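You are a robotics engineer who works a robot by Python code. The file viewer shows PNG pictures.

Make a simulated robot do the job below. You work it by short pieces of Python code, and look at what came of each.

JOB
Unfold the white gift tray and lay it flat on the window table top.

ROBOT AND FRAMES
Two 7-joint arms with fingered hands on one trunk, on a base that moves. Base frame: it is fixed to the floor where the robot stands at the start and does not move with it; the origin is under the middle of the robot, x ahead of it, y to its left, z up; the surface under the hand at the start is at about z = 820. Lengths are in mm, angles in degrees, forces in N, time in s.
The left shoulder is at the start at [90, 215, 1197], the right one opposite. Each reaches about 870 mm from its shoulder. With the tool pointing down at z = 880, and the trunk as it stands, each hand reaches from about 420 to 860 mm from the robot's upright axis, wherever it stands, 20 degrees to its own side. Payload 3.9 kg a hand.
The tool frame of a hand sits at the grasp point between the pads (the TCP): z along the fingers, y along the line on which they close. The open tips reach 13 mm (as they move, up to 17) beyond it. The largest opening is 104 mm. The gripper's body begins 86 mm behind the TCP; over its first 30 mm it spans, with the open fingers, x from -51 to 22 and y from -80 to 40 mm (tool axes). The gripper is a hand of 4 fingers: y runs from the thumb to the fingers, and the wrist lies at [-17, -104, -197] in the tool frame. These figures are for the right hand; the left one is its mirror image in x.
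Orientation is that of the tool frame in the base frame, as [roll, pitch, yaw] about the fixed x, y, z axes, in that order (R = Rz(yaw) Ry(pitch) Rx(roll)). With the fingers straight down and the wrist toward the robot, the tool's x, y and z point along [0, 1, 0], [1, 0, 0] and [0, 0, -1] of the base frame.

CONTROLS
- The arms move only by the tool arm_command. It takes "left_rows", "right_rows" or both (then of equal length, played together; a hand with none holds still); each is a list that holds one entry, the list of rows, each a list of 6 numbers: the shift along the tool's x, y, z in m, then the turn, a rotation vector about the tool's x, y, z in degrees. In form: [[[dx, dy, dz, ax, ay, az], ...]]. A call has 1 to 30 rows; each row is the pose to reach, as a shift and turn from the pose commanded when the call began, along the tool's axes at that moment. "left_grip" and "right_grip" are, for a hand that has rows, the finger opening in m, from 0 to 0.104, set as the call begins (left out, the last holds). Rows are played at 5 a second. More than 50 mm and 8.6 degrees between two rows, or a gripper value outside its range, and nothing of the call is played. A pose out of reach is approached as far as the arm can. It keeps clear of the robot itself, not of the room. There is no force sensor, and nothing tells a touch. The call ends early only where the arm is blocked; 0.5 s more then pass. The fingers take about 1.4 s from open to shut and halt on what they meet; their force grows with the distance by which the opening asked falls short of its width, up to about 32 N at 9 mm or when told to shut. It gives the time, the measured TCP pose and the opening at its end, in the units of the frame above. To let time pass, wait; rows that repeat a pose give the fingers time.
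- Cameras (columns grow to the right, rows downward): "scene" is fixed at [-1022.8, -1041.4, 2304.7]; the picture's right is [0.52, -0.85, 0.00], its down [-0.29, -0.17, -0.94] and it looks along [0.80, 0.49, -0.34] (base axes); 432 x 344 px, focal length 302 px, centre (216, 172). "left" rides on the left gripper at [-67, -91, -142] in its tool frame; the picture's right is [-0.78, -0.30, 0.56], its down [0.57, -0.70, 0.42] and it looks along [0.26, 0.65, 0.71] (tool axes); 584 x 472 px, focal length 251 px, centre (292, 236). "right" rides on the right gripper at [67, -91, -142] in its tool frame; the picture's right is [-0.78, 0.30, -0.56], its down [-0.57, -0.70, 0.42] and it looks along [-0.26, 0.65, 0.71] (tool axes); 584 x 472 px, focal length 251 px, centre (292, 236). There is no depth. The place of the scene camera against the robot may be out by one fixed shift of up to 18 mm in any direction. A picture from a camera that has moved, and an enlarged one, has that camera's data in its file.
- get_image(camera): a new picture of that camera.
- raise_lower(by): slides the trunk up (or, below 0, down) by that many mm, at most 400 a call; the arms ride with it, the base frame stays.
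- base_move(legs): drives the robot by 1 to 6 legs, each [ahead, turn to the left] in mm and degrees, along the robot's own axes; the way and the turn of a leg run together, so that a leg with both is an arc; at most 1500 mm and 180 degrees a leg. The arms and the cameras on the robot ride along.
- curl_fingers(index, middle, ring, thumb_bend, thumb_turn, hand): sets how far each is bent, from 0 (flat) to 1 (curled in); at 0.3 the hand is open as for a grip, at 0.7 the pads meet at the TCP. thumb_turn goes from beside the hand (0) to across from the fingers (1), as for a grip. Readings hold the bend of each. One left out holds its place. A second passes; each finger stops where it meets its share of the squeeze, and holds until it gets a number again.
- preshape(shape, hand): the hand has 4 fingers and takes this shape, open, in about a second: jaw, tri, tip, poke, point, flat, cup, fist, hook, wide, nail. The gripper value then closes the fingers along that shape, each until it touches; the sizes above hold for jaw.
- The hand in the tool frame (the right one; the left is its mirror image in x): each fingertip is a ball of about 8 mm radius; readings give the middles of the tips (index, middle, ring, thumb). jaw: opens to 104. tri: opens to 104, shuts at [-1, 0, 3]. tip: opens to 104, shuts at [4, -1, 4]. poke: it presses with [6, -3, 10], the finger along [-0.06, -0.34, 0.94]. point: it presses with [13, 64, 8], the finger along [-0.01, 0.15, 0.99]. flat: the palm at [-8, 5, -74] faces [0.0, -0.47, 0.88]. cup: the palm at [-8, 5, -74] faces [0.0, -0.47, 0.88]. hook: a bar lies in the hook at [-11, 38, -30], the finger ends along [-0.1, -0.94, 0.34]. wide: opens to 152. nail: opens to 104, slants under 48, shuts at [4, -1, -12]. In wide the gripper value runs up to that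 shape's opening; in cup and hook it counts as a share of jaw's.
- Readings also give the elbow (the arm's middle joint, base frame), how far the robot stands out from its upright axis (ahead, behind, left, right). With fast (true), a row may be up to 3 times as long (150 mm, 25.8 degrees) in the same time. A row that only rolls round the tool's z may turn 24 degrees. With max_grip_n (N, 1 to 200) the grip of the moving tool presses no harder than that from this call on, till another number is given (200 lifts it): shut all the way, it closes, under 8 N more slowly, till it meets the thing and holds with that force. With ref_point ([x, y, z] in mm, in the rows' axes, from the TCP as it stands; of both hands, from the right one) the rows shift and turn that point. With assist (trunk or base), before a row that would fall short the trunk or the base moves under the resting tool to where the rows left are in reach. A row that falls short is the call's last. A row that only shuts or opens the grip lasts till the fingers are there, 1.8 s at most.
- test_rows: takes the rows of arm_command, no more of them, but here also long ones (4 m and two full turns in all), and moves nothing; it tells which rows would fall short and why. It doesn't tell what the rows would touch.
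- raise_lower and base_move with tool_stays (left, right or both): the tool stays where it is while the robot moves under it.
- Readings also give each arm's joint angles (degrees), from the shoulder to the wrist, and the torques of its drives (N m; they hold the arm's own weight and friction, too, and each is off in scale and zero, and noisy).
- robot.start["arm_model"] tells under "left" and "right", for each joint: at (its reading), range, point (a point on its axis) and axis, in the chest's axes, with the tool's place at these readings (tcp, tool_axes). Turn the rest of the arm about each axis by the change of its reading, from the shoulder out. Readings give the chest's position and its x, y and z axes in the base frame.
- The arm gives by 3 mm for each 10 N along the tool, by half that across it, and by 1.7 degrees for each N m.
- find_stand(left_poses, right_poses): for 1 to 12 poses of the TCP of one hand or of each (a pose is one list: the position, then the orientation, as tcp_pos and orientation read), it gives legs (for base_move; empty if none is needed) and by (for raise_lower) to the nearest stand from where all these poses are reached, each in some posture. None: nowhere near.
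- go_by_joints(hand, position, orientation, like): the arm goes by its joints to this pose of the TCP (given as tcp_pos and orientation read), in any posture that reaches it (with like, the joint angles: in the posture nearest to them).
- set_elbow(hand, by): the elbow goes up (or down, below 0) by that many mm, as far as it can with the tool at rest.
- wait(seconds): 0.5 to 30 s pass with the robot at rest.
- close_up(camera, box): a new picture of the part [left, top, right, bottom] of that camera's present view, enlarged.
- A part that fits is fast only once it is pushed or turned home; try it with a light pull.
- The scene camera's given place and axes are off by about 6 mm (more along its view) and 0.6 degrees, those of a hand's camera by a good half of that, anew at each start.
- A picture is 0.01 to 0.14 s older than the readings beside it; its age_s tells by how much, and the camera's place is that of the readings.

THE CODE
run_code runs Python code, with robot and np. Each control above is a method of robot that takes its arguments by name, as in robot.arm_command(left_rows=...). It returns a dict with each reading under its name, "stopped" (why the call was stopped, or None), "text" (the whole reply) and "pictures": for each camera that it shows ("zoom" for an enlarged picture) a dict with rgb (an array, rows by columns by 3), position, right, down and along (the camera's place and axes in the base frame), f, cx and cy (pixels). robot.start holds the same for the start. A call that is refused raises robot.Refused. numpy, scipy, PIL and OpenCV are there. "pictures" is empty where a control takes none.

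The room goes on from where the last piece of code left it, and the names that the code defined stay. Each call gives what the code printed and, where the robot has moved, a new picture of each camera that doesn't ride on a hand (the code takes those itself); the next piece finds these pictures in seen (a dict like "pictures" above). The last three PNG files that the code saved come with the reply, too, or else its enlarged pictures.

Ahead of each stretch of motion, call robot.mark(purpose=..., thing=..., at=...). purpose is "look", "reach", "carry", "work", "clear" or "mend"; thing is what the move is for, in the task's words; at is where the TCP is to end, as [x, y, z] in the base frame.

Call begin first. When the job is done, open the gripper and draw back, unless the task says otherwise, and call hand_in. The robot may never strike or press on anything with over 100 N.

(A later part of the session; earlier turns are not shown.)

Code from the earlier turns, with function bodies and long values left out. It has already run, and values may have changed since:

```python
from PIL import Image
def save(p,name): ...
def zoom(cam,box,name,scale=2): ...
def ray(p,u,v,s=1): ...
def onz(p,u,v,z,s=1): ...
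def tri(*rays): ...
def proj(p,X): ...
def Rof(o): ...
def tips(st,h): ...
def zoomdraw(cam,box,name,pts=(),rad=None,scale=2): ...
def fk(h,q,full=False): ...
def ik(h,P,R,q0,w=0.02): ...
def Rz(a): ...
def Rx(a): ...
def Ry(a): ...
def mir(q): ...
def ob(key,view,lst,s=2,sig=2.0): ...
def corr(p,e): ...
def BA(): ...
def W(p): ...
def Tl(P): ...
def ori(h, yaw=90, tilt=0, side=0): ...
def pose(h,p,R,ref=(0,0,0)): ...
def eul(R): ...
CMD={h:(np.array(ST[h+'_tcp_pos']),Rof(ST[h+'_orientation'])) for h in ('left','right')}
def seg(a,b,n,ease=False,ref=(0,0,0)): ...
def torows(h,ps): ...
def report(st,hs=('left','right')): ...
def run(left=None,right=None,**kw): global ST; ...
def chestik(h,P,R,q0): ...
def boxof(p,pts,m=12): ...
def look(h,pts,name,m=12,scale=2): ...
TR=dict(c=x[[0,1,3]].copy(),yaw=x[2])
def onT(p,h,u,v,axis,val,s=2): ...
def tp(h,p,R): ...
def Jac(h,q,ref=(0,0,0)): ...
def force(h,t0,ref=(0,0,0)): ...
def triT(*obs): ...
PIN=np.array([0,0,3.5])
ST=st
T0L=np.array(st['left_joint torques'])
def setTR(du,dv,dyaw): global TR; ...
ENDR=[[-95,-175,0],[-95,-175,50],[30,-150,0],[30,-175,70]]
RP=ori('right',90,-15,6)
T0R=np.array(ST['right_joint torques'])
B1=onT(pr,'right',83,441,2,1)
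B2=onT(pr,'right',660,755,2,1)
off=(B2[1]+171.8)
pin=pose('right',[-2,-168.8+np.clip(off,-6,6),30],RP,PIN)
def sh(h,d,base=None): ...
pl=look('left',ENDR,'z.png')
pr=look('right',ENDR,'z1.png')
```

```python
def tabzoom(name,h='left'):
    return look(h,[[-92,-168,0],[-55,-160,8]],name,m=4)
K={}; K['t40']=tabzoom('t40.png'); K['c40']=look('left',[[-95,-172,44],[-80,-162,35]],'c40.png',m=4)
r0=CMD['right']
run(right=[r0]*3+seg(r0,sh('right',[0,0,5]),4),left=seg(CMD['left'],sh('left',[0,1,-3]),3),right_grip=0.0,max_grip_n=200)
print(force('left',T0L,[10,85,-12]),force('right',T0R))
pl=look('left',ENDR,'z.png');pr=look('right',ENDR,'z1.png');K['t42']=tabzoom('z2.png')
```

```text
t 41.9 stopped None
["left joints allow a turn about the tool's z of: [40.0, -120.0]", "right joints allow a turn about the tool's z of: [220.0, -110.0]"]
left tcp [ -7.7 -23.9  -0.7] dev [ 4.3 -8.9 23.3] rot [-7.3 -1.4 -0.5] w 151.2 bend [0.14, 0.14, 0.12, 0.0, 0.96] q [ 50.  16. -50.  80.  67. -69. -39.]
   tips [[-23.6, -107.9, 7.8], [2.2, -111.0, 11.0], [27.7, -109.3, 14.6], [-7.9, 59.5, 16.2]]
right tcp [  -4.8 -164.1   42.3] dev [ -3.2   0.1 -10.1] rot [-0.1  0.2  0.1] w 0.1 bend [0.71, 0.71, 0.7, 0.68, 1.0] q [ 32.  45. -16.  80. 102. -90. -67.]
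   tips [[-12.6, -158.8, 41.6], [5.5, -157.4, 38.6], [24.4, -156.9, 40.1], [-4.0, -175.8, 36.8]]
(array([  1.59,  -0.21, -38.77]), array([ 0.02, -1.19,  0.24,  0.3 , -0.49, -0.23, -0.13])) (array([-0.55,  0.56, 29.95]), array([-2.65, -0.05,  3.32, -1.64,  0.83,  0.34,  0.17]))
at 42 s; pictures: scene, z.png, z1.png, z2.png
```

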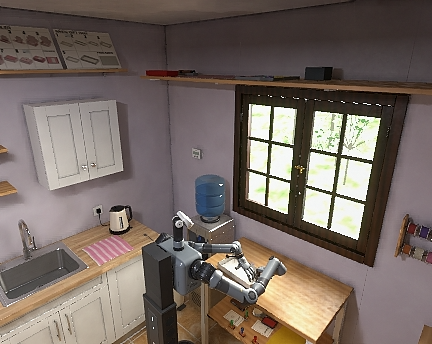

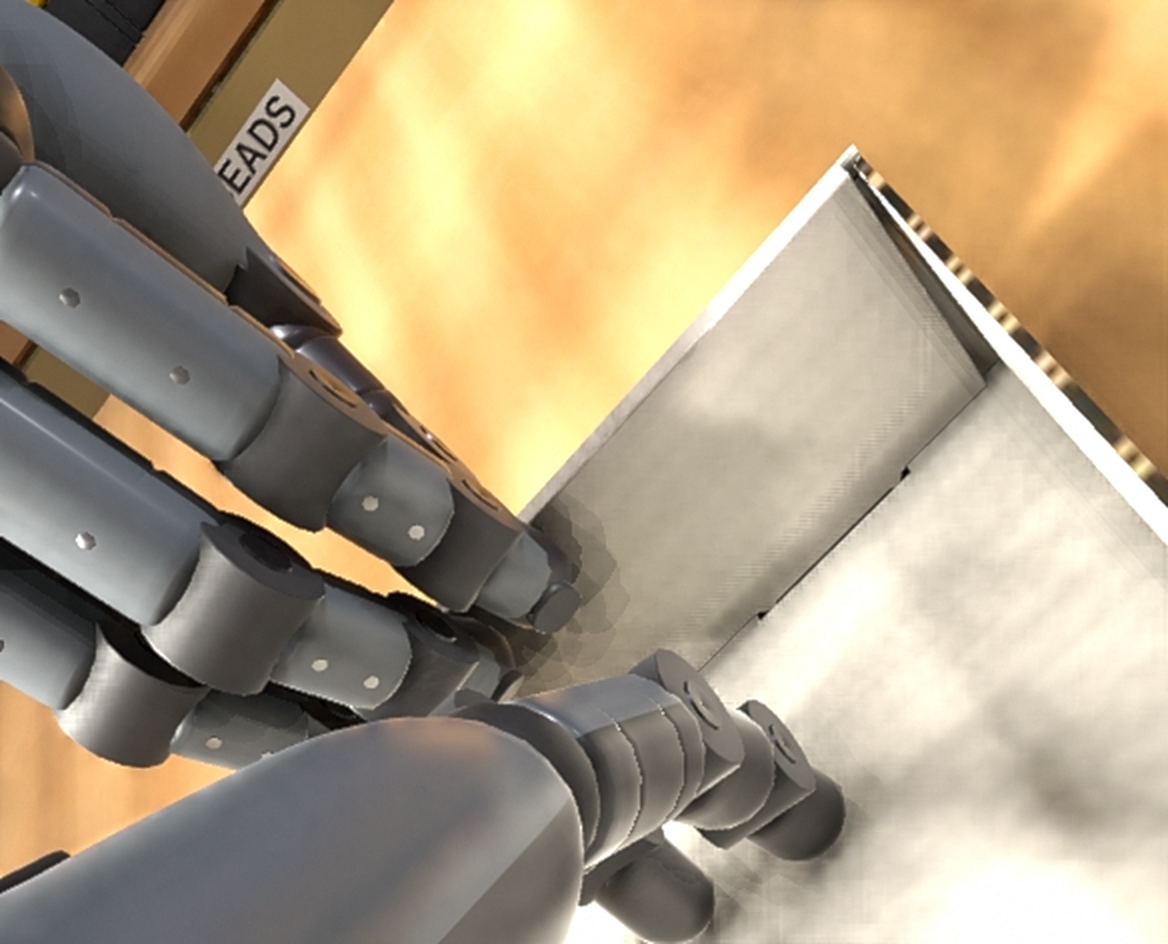

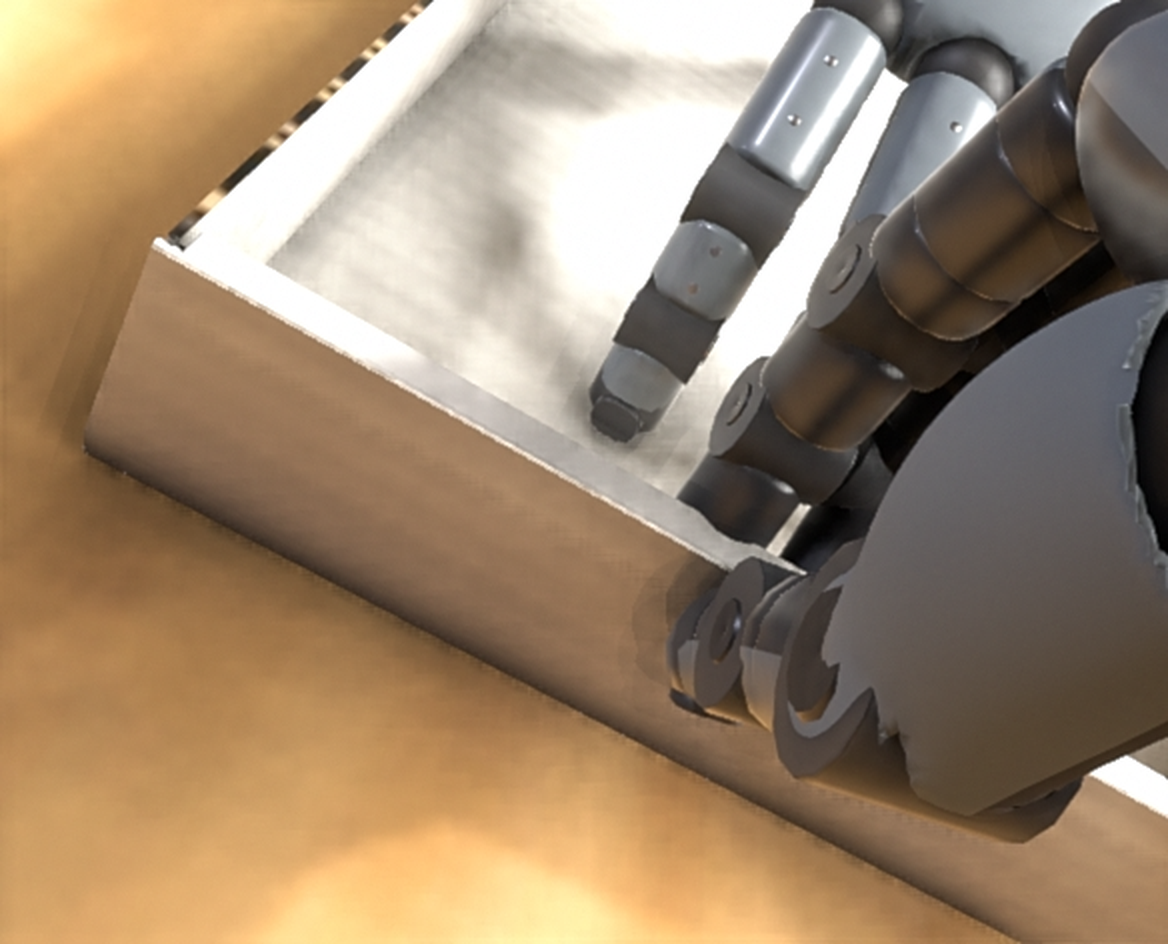

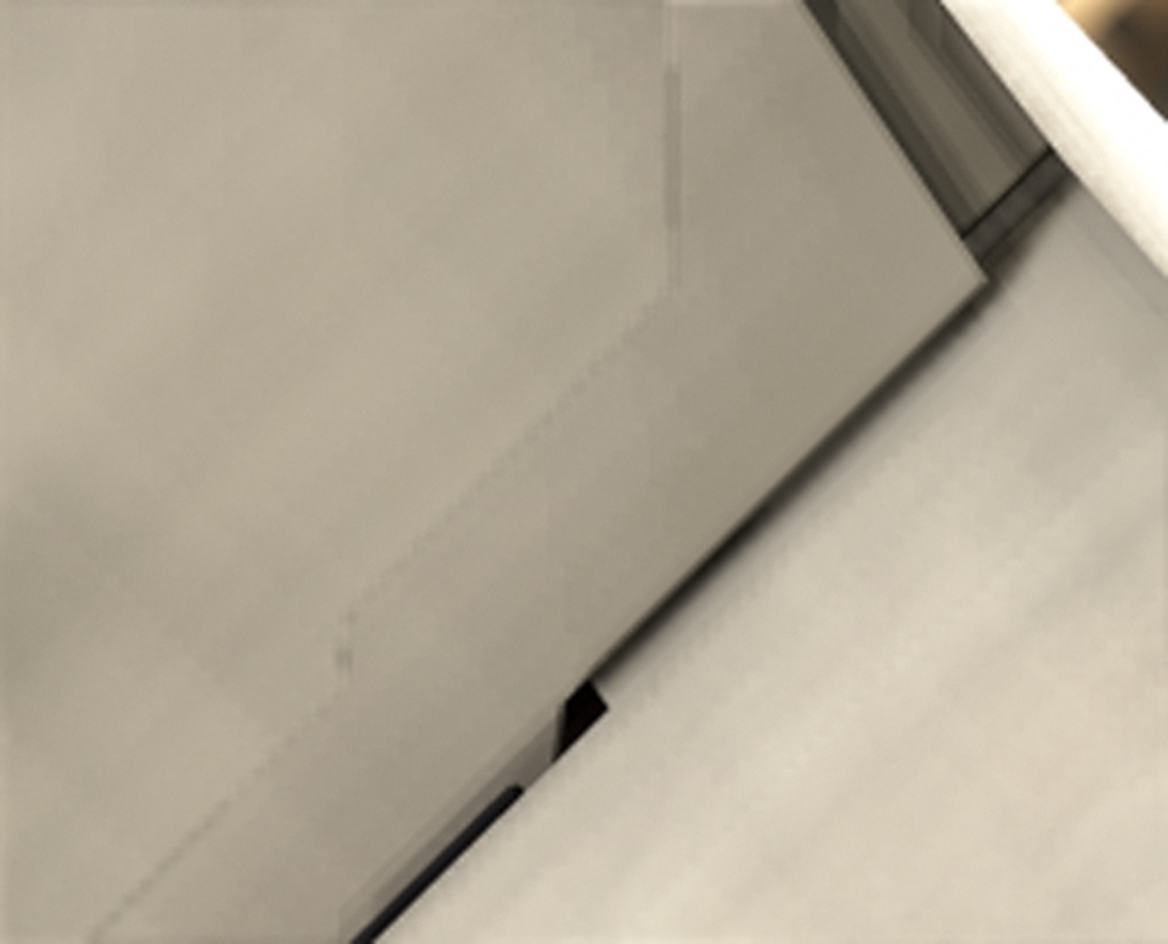

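```python
run(right=seg(CMD['right'],sh('right',[0,-1,3]),3))
print(force('left',T0L,[10,85,-12]),force('right',T0R))
pl=look('left',ENDR,'z.png');pr=look('right',ENDR,'z1.png');K['t43']=tabzoom('z2.png')
```

```text
t 43.7 stopped None
["right joints allow a turn about the tool's z of: [220.0, -110.0]"]
left tcp [ -9.4 -24.1   1.6] dev [ 2.6 -9.1 25.6] rot [-7.  -1.6  0.2] w 152.1 bend [0.14, 0.15, 0.12, 0.0, 0.96] q [ 50.  16. -50.  80.  66. -69. -38.]
   tips [[-25.0, -107.4, 11.9], [1.2, -109.9, 13.0], [27.1, -109.2, 16.6], [-10.7, 59.2, 18.9]]
right tcp [  -3.  -165.2   56.6] dev [-1.4  0.   1.2] rot [-0.1 -0.3 -0.1] w 0.1 bend [0.72, 0.71, 0.73, 0.73, 1.0] q [ 33.  46. -16.  80. 102. -90. -67.]
   tips [[-9.7, -164.2, 55.4], [7.5, -160.3, 54.0], [25.9, -165.9, 55.8], [0.5, -166.9, 54.3]]
(array([ -4.01,   5.59, -33.99]), array([-0.53, -1.29,  0.68,  0.43, -0.52, -0.25,  0.06])) (array([ 1.3 ,  0.24, -2.7 ]), array([ 0.04,  0.18, -0.3 ,  0.25, -0.05,  0.01, -0.01]))
at 44 s; pictures: scene, z.png, z1.png, z2.png
```

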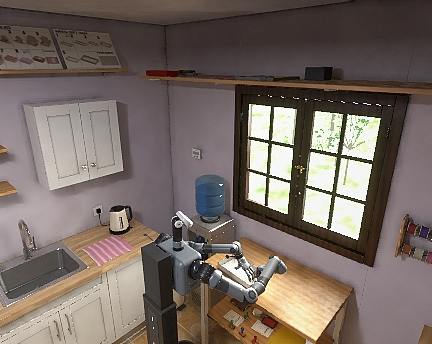

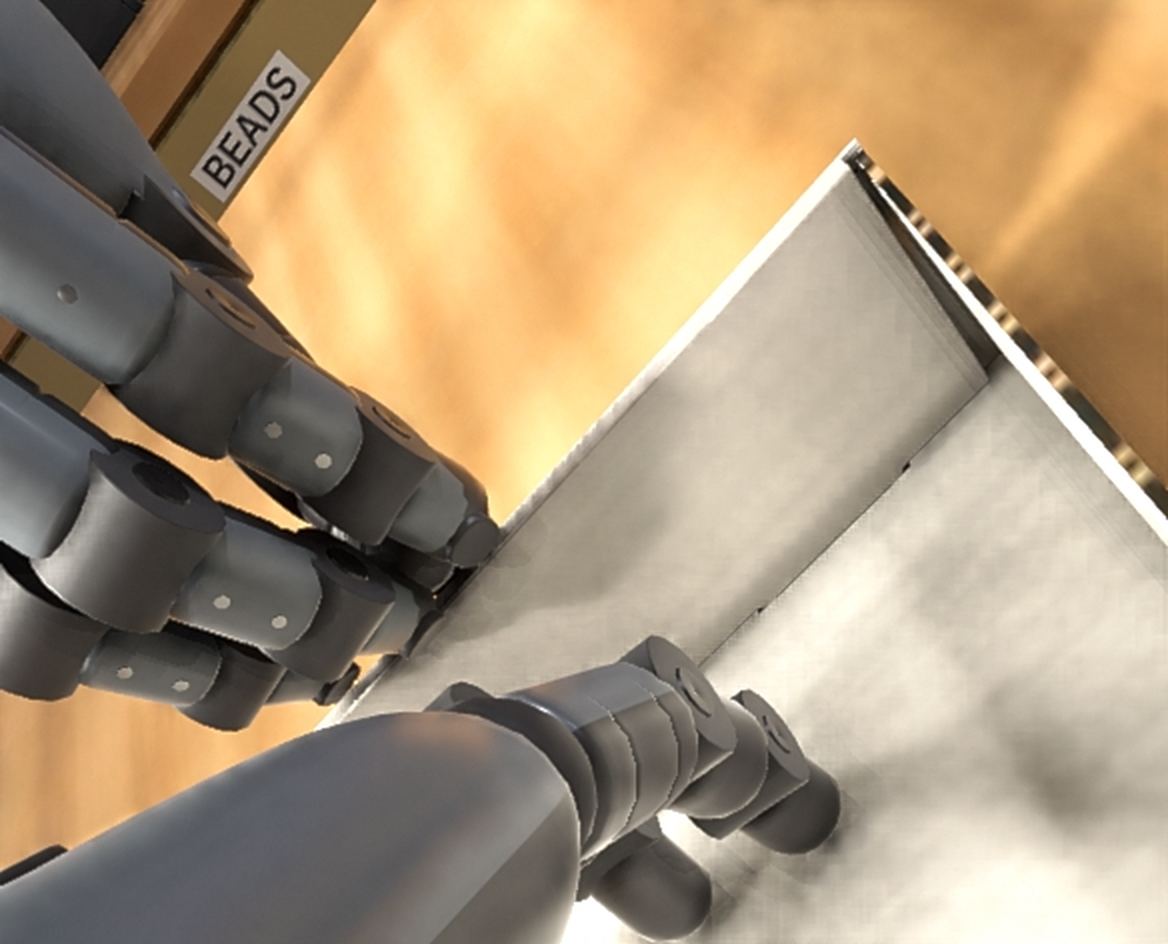

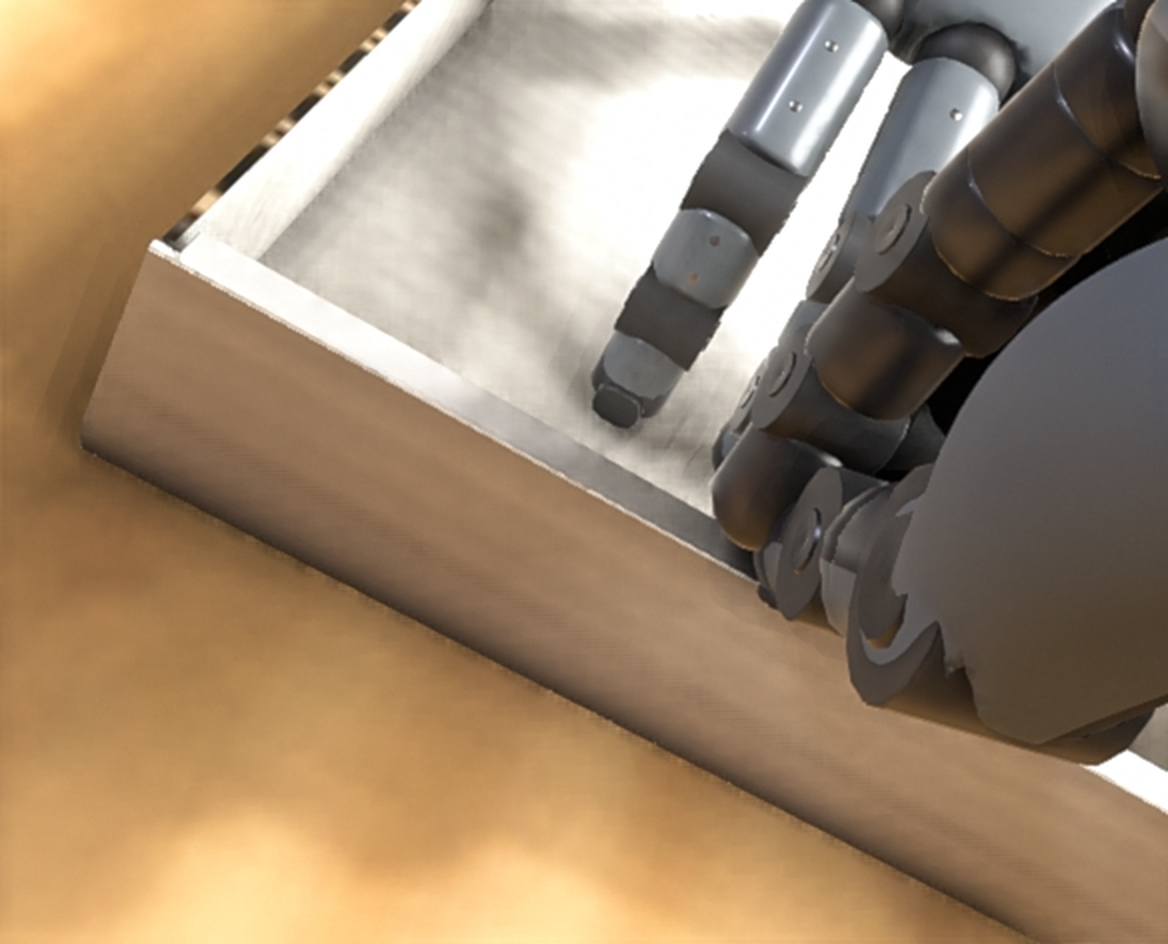

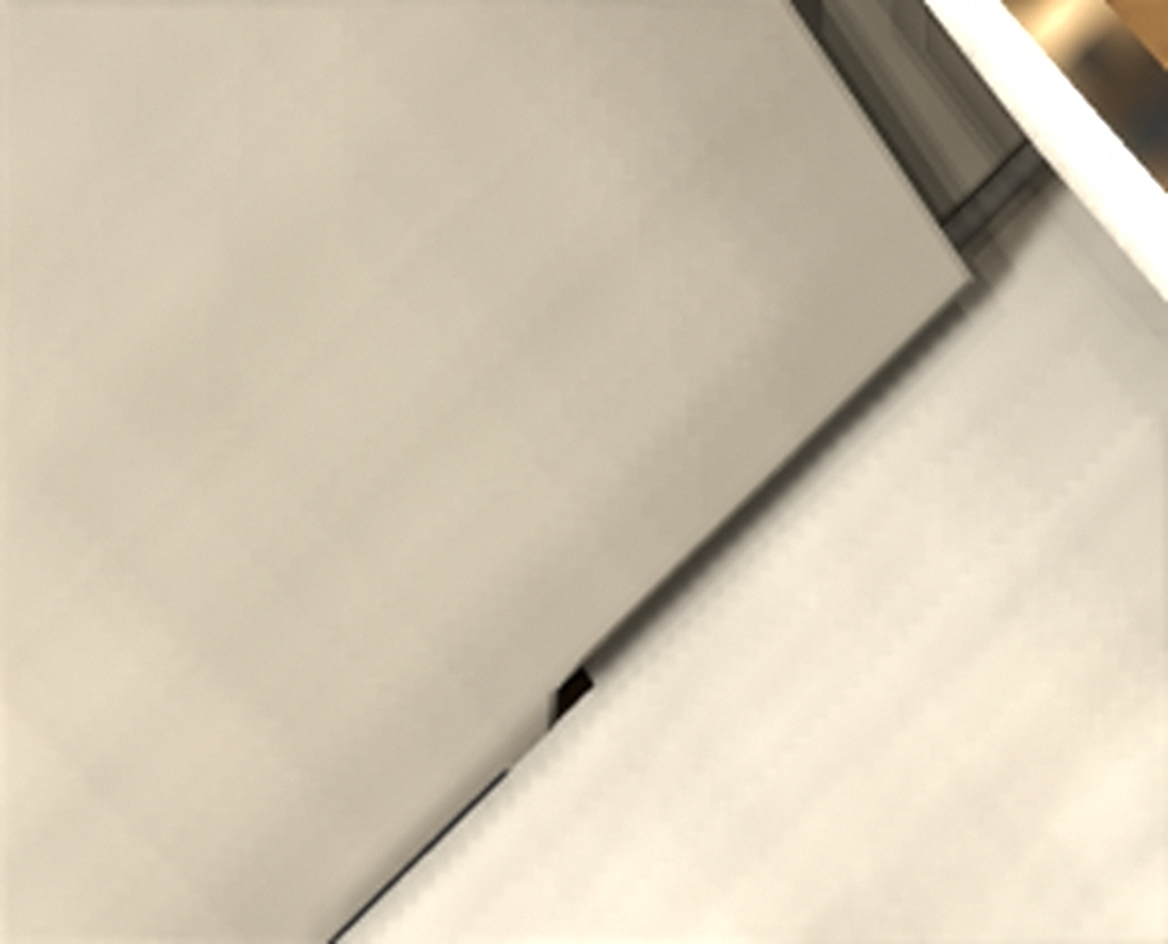

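```python
K['c44']=look('left',[[-95,-172,44],[-80,-162,35]],'c44.png',m=4)
a=Image.open('c40.png').crop((450,150,950,650));b=Image.open('c44.png').crop((450,150,950,650))
im=Image.new('RGB',(1000,500));im.paste(a,(0,0));im.paste(b,(500,0));im=im.resize((1600,800),Image.LANCZOS);im.save('z.png')
print(K['c40']['f'],K['c44']['f'])
look('left',[[-40,-168,0],[-20,-160,8]],'z1.png',m=4)
look('right',[[-95,-172,44],[-80,-162,35]],'z2.png',m=6)
```

```text
3381.7 3381.7
at 44 s; pictures: z.png, z1.png, z2.png
```

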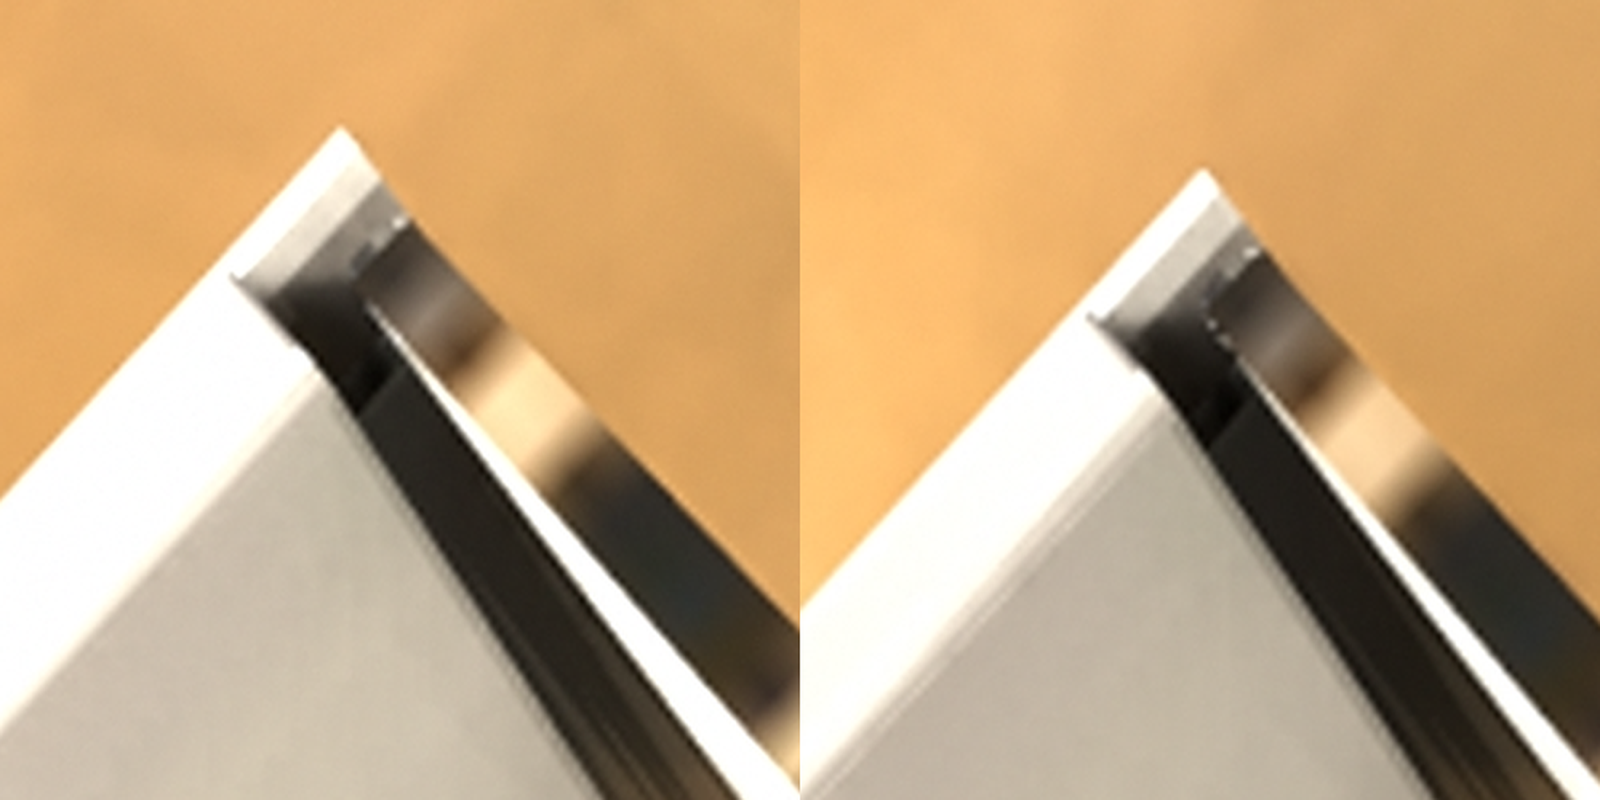

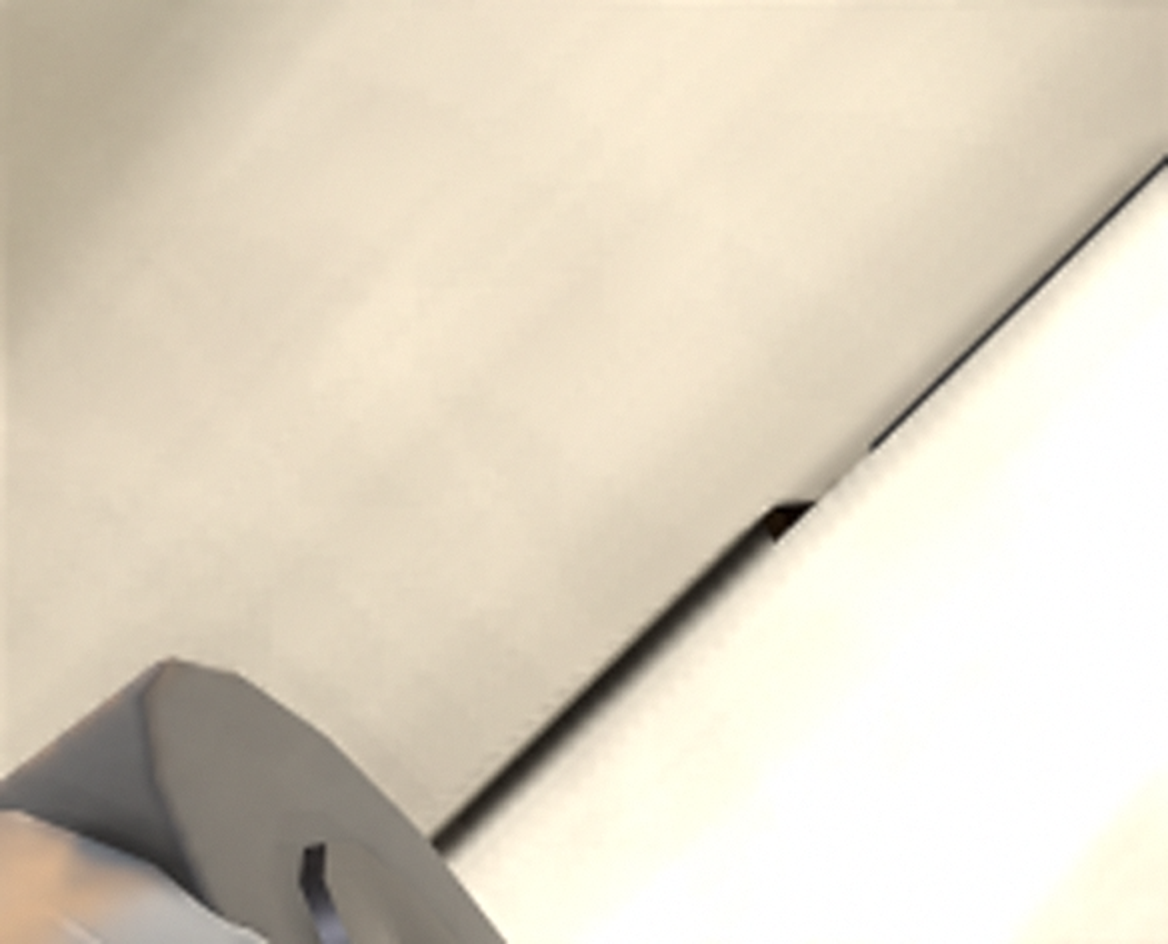

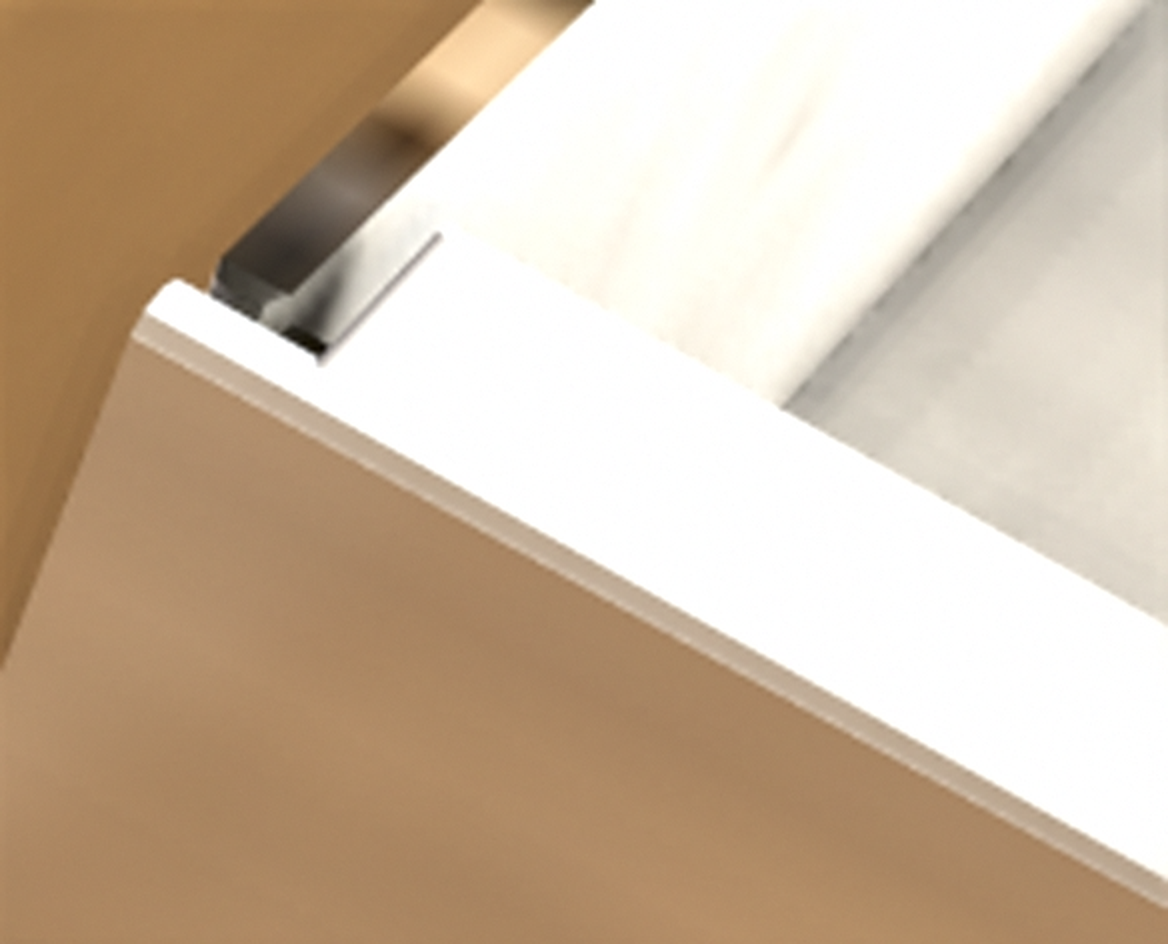

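```python
def campose(h,P,R):
    sg=1 if h=='right' else -1
    return dict(position=P+R@np.array([sg*67,-91,-142.]),right=R@np.array([-0.78,sg*0.30,-sg*0.56]),down=R@np.array([-sg*0.57,-0.70,0.42]),along=R@np.array([-sg*0.26,0.65,0.71]),f=251,cx=292,cy=236)
def stripvec(p,phi,w=4.9,s=1):
    a=np.array([-89,-166,42.]); b=a+w*np.array([0,np.cos(np.radians(phi)),np.sin(np.radians(phi))])
    d=(proj(p,W(b))-proj(p,W(a)))*s; return d.round(0),round(np.degrees(np.arctan2(-d[1],d[0])),1)
c40=campose('right',np.array([656.0,-399.9,859.7]),Rof([165,-6,163.7])); cn=campose('right',np.array(ST['right_tcp_pos']),Rof(ST['right_orientation']))
print('measured',np.degrees(np.arctan2(116,121)),np.degrees(np.arctan2(127,120)))
for phi in(-5,0,5,10,15,20): print(phi,stripvec(c40,phi,s=10),stripvec(cn,phi,s=10),stripvec(K['c40'],phi,s=3.2),stripvec(K['c44'],phi,s=3.2))
```

```text
measured 43.791407567973145 46.62333252509047
-5 (array([ 37., -33.]), np.float64(41.8)) (array([ 37., -35.]), np.float64(43.1)) (array([ 91., 107.]), np.float64(-49.6)) (array([ 88., 108.]), np.float64(-50.7))
0 (array([ 39., -38.]), np.float64(43.9)) (array([ 39., -39.]), np.float64(44.9)) (array([77., 89.]), np.float64(-49.1)) (array([74., 90.]), np.float64(-50.6))
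5 (array([ 41., -42.]), np.float64(45.7)) (array([ 41., -43.]), np.float64(46.4)) (array([63., 71.]), np.float64(-48.3)) (array([60., 72.]), np.float64(-50.3))
10 (array([ 43., -46.]), np.float64(47.2)) (array([ 42., -47.]), np.float64(47.7)) (array([49., 52.]), np.float64(-47.1)) (array([45., 53.]), np.float64(-49.8))
15 (array([ 44., -50.]), np.float64(48.6)) (array([ 43., -50.]), np.float64(49.0)) (array([34., 33.]), np.float64(-44.5)) (array([30., 34.]), np.float64(-48.8))
20 (array([ 45., -53.]), np.float64(49.9)) (array([ 44., -53.]), np.float64(50.1)) (array([18., 13.]), np.float64(-36.3)) (array([14., 14.]), np.float64(-45.2))
at 44 s; pictures: none, as the robot has not moved
```

```python
print(triT((pl,'left',855,138),(pr,'right',148,246)))
RP=ori('right',90,-4,6)
pin=pose('right',[-3,-164.5,28],RP,PIN)
robot.mark(purpose='mend',thing='inner wall at the right end of the white gift tray',at=pin[0].round().tolist())
r0=CMD['right']
run(right=[r0]*2+seg(r0,pin,5,True,ref=PIN),right_grip=0.026)
T0R=np.array(ST['right_joint torques'])
run(right=[pin],right_grip=0.0)
robot.mark(purpose='work',thing='inner wall at the right end of the white gift tray',at=(pin[0]+[0,0,9]).round().tolist())
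a=sh('right',[0,0,9]); b=sh('right',[0,0,18])
run(right=seg(CMD['right'],a,3)+seg(a,b,8))
print(force('left',T0L,[10,85,-12]),force('right',T0R))
pl=look('left',ENDR,'z.png');K['c50']=look('left',[[-95,-172,44],[-80,-162,35]],'z1.png',m=4);K['t50']=tabzoom('z2.png')
```

```text
(array([ -93.71, -167.7 ,   42.67]), [0.6, 0.6])
t 46.1 stopped None
["right joints allow a turn about the tool's z of: [150.0, -120.0]"]
left tcp [ -9.2 -24.2   1.6] dev [ 2.8 -9.2 25.6] rot [-7.  -1.6  0.1] w 152.1 bend [0.14, 0.15, 0.12, 0.0, 0.96] q [ 50.  16. -50.  80.  66. -69. -38.]
   tips [[-24.9, -107.4, 11.2], [1.2, -109.9, 13.0], [27.0, -109.3, 16.6], [-10.4, 59.1, 18.9]]
right tcp [  -2.9 -163.3   31.1] dev [-0.2  1.5 -0.4] rot [ 0.3  0.  -0. ] w 26.8 bend [0.6, 0.6, 0.6, 0.6, 1.0] q [ 34.  46. -22.  83.  94. -88. -62.]
   tips [[-12.4, -141.8, 30.1], [7.6, -141.6, 27.2], [27.5, -142.3, 29.6], [-3.1, -185.0, 26.4]]
t 48.0 stopped None
["right joints allow a turn about the tool's z of: [150.0, -120.0]"]
left tcp [ -9.2 -24.2   1.6] dev [ 2.8 -9.2 25.6] rot [-6.9 -1.6  0.1] w 152.1 bend [0.14, 0.15, 0.12, 0.0, 0.96] q [ 50.  16. -50.  80.  66. -69. -38.]
   tips [[-24.9, -107.4, 11.0], [1.2, -110.0, 12.8], [27.1, -109.3, 16.5], [-10.4, 59.1, 19.1]]
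right tcp [  -3.3 -163.4   30.9] dev [-0.6  1.4 -0.6] rot [ 0.4 -0.1  0. ] w 1.1 bend [0.71, 0.71, 0.7, 0.67, 1.0] q [ 34.  46. -22.  83.  94. -88. -62.]
   tips [[-11.3, -156.9, 28.2], [7.4, -156.8, 26.3], [26.0, -157.4, 27.6], [-2.4, -174.2, 27.9]]
t 50.5 stopped None
["right joints allow a turn about the tool's z of: [150.0, -120.0]"]
left tcp [ -9.4 -23.5   0.5] dev [ 2.6 -8.5 24.5] rot [-7.3 -1.5 -0.4] w 152.1 bend [0.14, 0.15, 0.12, 0.0, 0.96] q [ 50.  16. -50.  80.  67. -69. -38.]
   tips [[-25.8, -106.5, 10.5], [0.3, -109.3, 12.3], [26.2, -108.8, 15.9], [-9.7, 59.9, 17.4]]
right tcp [  -4.4 -165.2   33.4] dev [ -1.8  -0.5 -16.1] rot [-0.   0.7  0.1] w 0.1 bend [0.7, 0.7, 0.7, 0.67, 1.0] q [ 35.  47. -23.  84.  95. -88. -62.]
   tips [[-12.6, -158.7, 30.7], [6.1, -158.2, 29.2], [24.9, -157.4, 30.0], [-3.1, -174.7, 30.4]]
(array([  1.92,   1.31, -38.98]), array([-0.1 , -1.31,  0.6 ,  0.14, -0.42, -0.24, -0.11])) (array([-2.59, -4.79, 28.19]), array([-1.92, -0.26,  3.3 , -1.45,  0.62,  0.2 ,  0.15]))
at 51 s; pictures: scene, z.png, z1.png, z2.png
```

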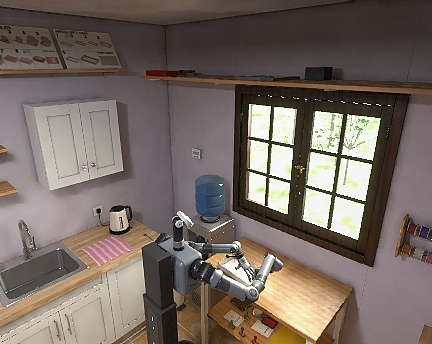

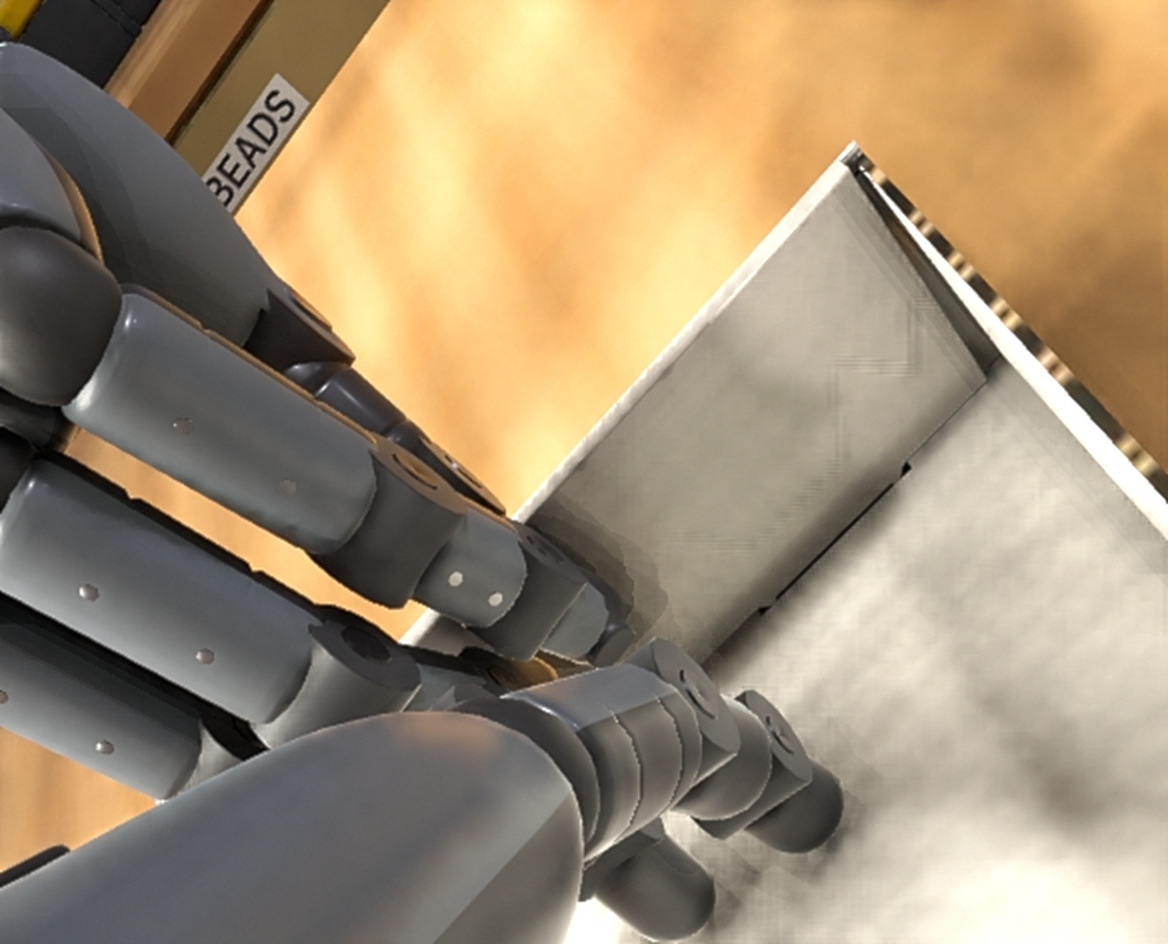

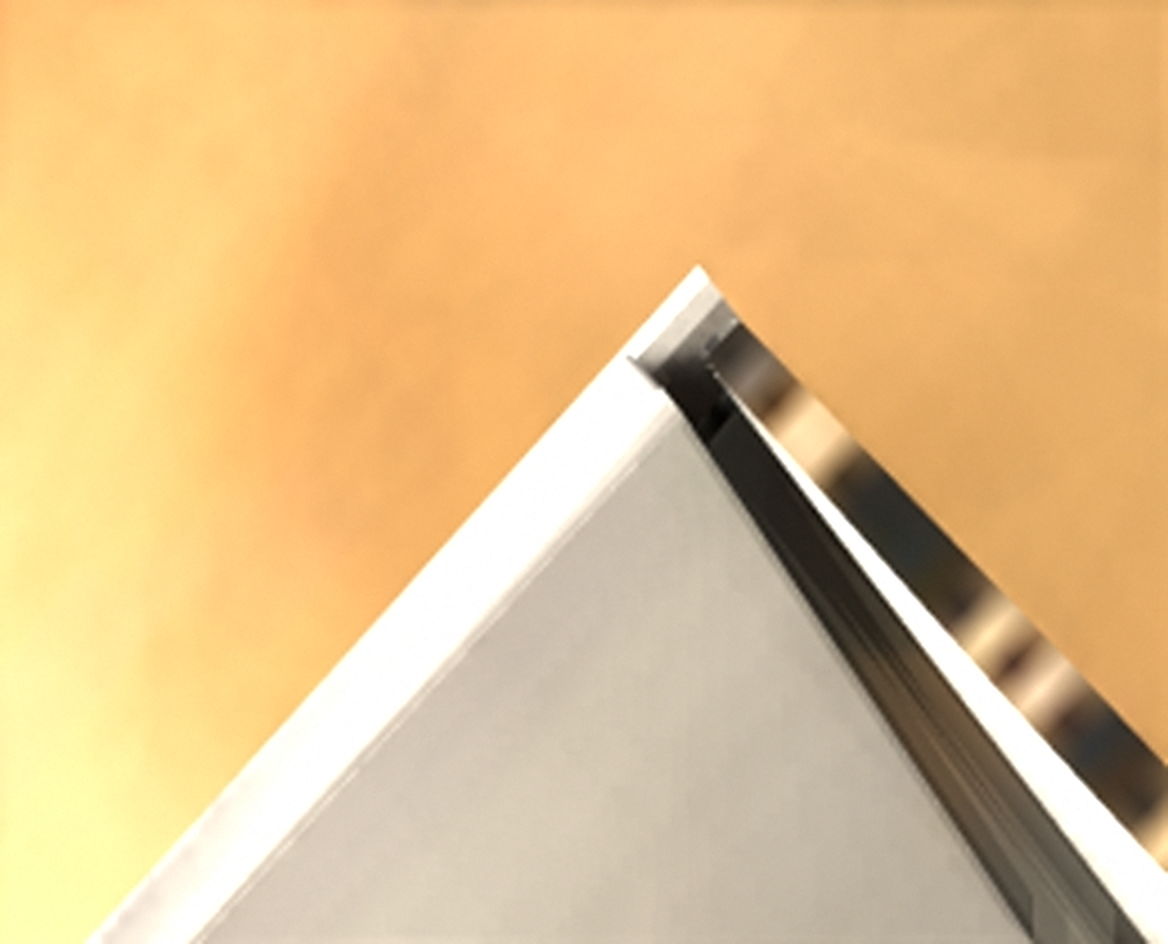

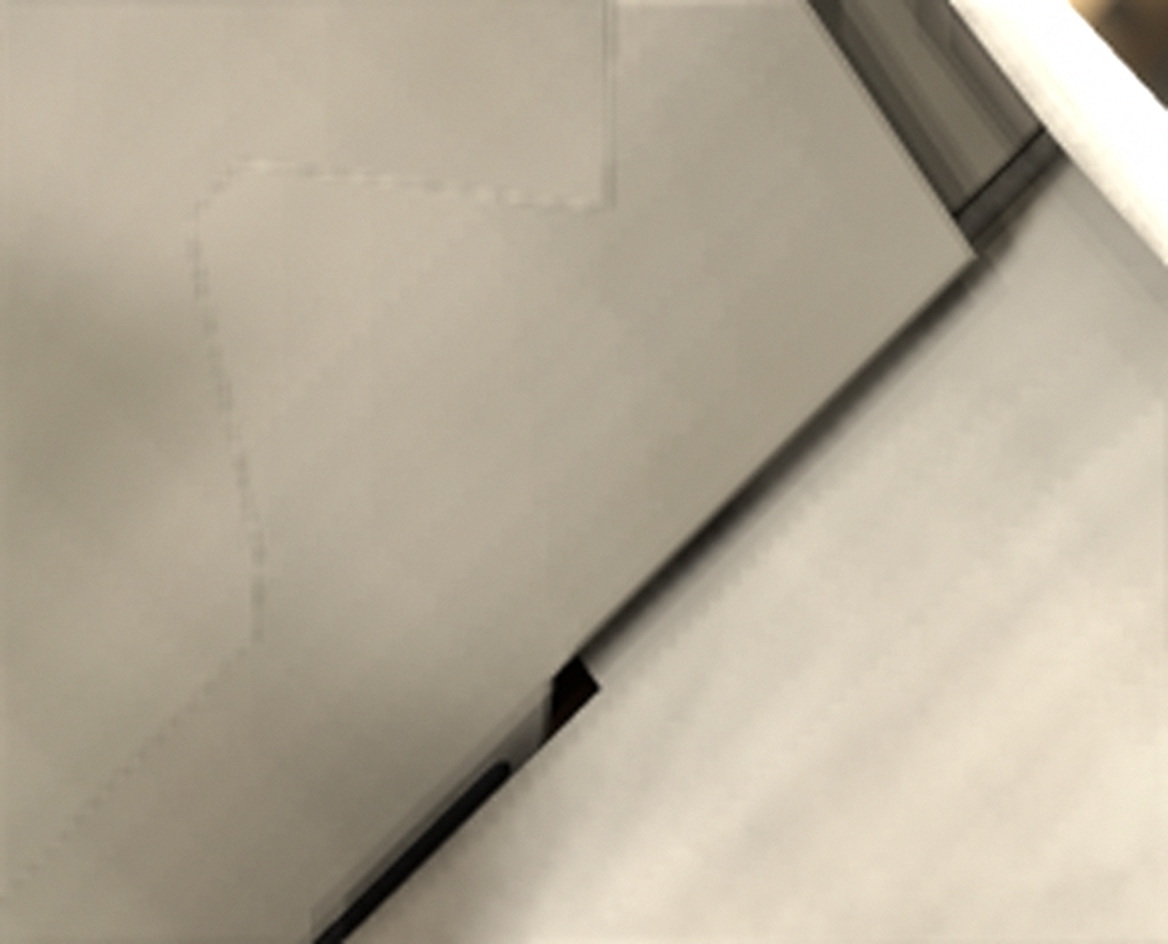

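```python
print(ST['right_joint torques'],T0R)
def pair(tag):
    K['c'+tag]=look('left',[[-95,-172,44],[-80,-162,35]],'c.png',m=4);K['t'+tag]=tabzoom('t.png')
    a=Image.open('c.png').crop((500,200,900,600)).resize((800,800),Image.LANCZOS);b=Image.open('t.png').crop((350,150,1150,944)).resize((800,800))
    im=Image.new('RGB',(1600,800));im.paste(a,(0,0));im.paste(b,(800,0));im.save('z2.png')
c=Tl(CMD['right'][0]+CMD['right'][1]@PIN); print(c)
tgt=pose('right',c+[0,0,-3],ori('right',90,-16,6),PIN)
run(right=seg(CMD['right'],tgt,6,ref=PIN))
print(force('left',T0L,[10,85,-12]),force('right',T0R),ST['right_joint torques'])
pair('52');pl=look('left',ENDR,'z.png');pr=look('right',ENDR,'z1.png')
import os
for f in('c.png','t.png'): os.remove(f)
```

```text
[21.94, 11.05, 22.25, 6.84, 2.12, -0.03, 0.93] [12.17  6.42  9.9   3.98  0.07  0.13  0.33]
[  -3.  -164.5   46. ]
t 52.0 stopped None
["right joints allow a turn about the tool's z of: [220.0, -110.0]"]
left tcp [ -9.4 -23.7   0.5] dev [ 2.6 -8.7 24.5] rot [-7.3 -1.5 -0.4] w 152.1 bend [0.14, 0.15, 0.12, 0.0, 0.96] q [ 50.  16. -50.  80.  67. -69. -38.]
   tips [[-25.8, -107.0, 9.8], [0.3, -109.5, 12.3], [26.1, -109.1, 15.9], [-9.7, 59.7, 17.4]]
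right tcp [  -4.5 -165.3   34.2] dev [ -1.9   0.2 -12.2] rot [-0.6  0.6  0. ] w 0.1 bend [0.7, 0.7, 0.7, 0.67, 1.0] q [ 32.  45. -17.  78. 103. -89. -69.]
   tips [[-12.6, -158.4, 32.9], [6.0, -157.6, 31.5], [24.8, -157.0, 32.5], [-2.9, -173.8, 29.1]]
(array([  1.55,   1.69, -38.13]), array([-0.77, -0.88,  0.47,  0.62, -0.5 , -0.16,  0.01])) (array([-2.95, -1.71, 27.75]), array([-2.31,  0.18,  2.85, -1.83,  0.92,  0.3 , -0.12])) [21.73, 9.7, 21.15, 7.58, 4.15, 0.32, 0.77]
at 52 s; pictures: scene, z2.png, z.png, z1.png
```

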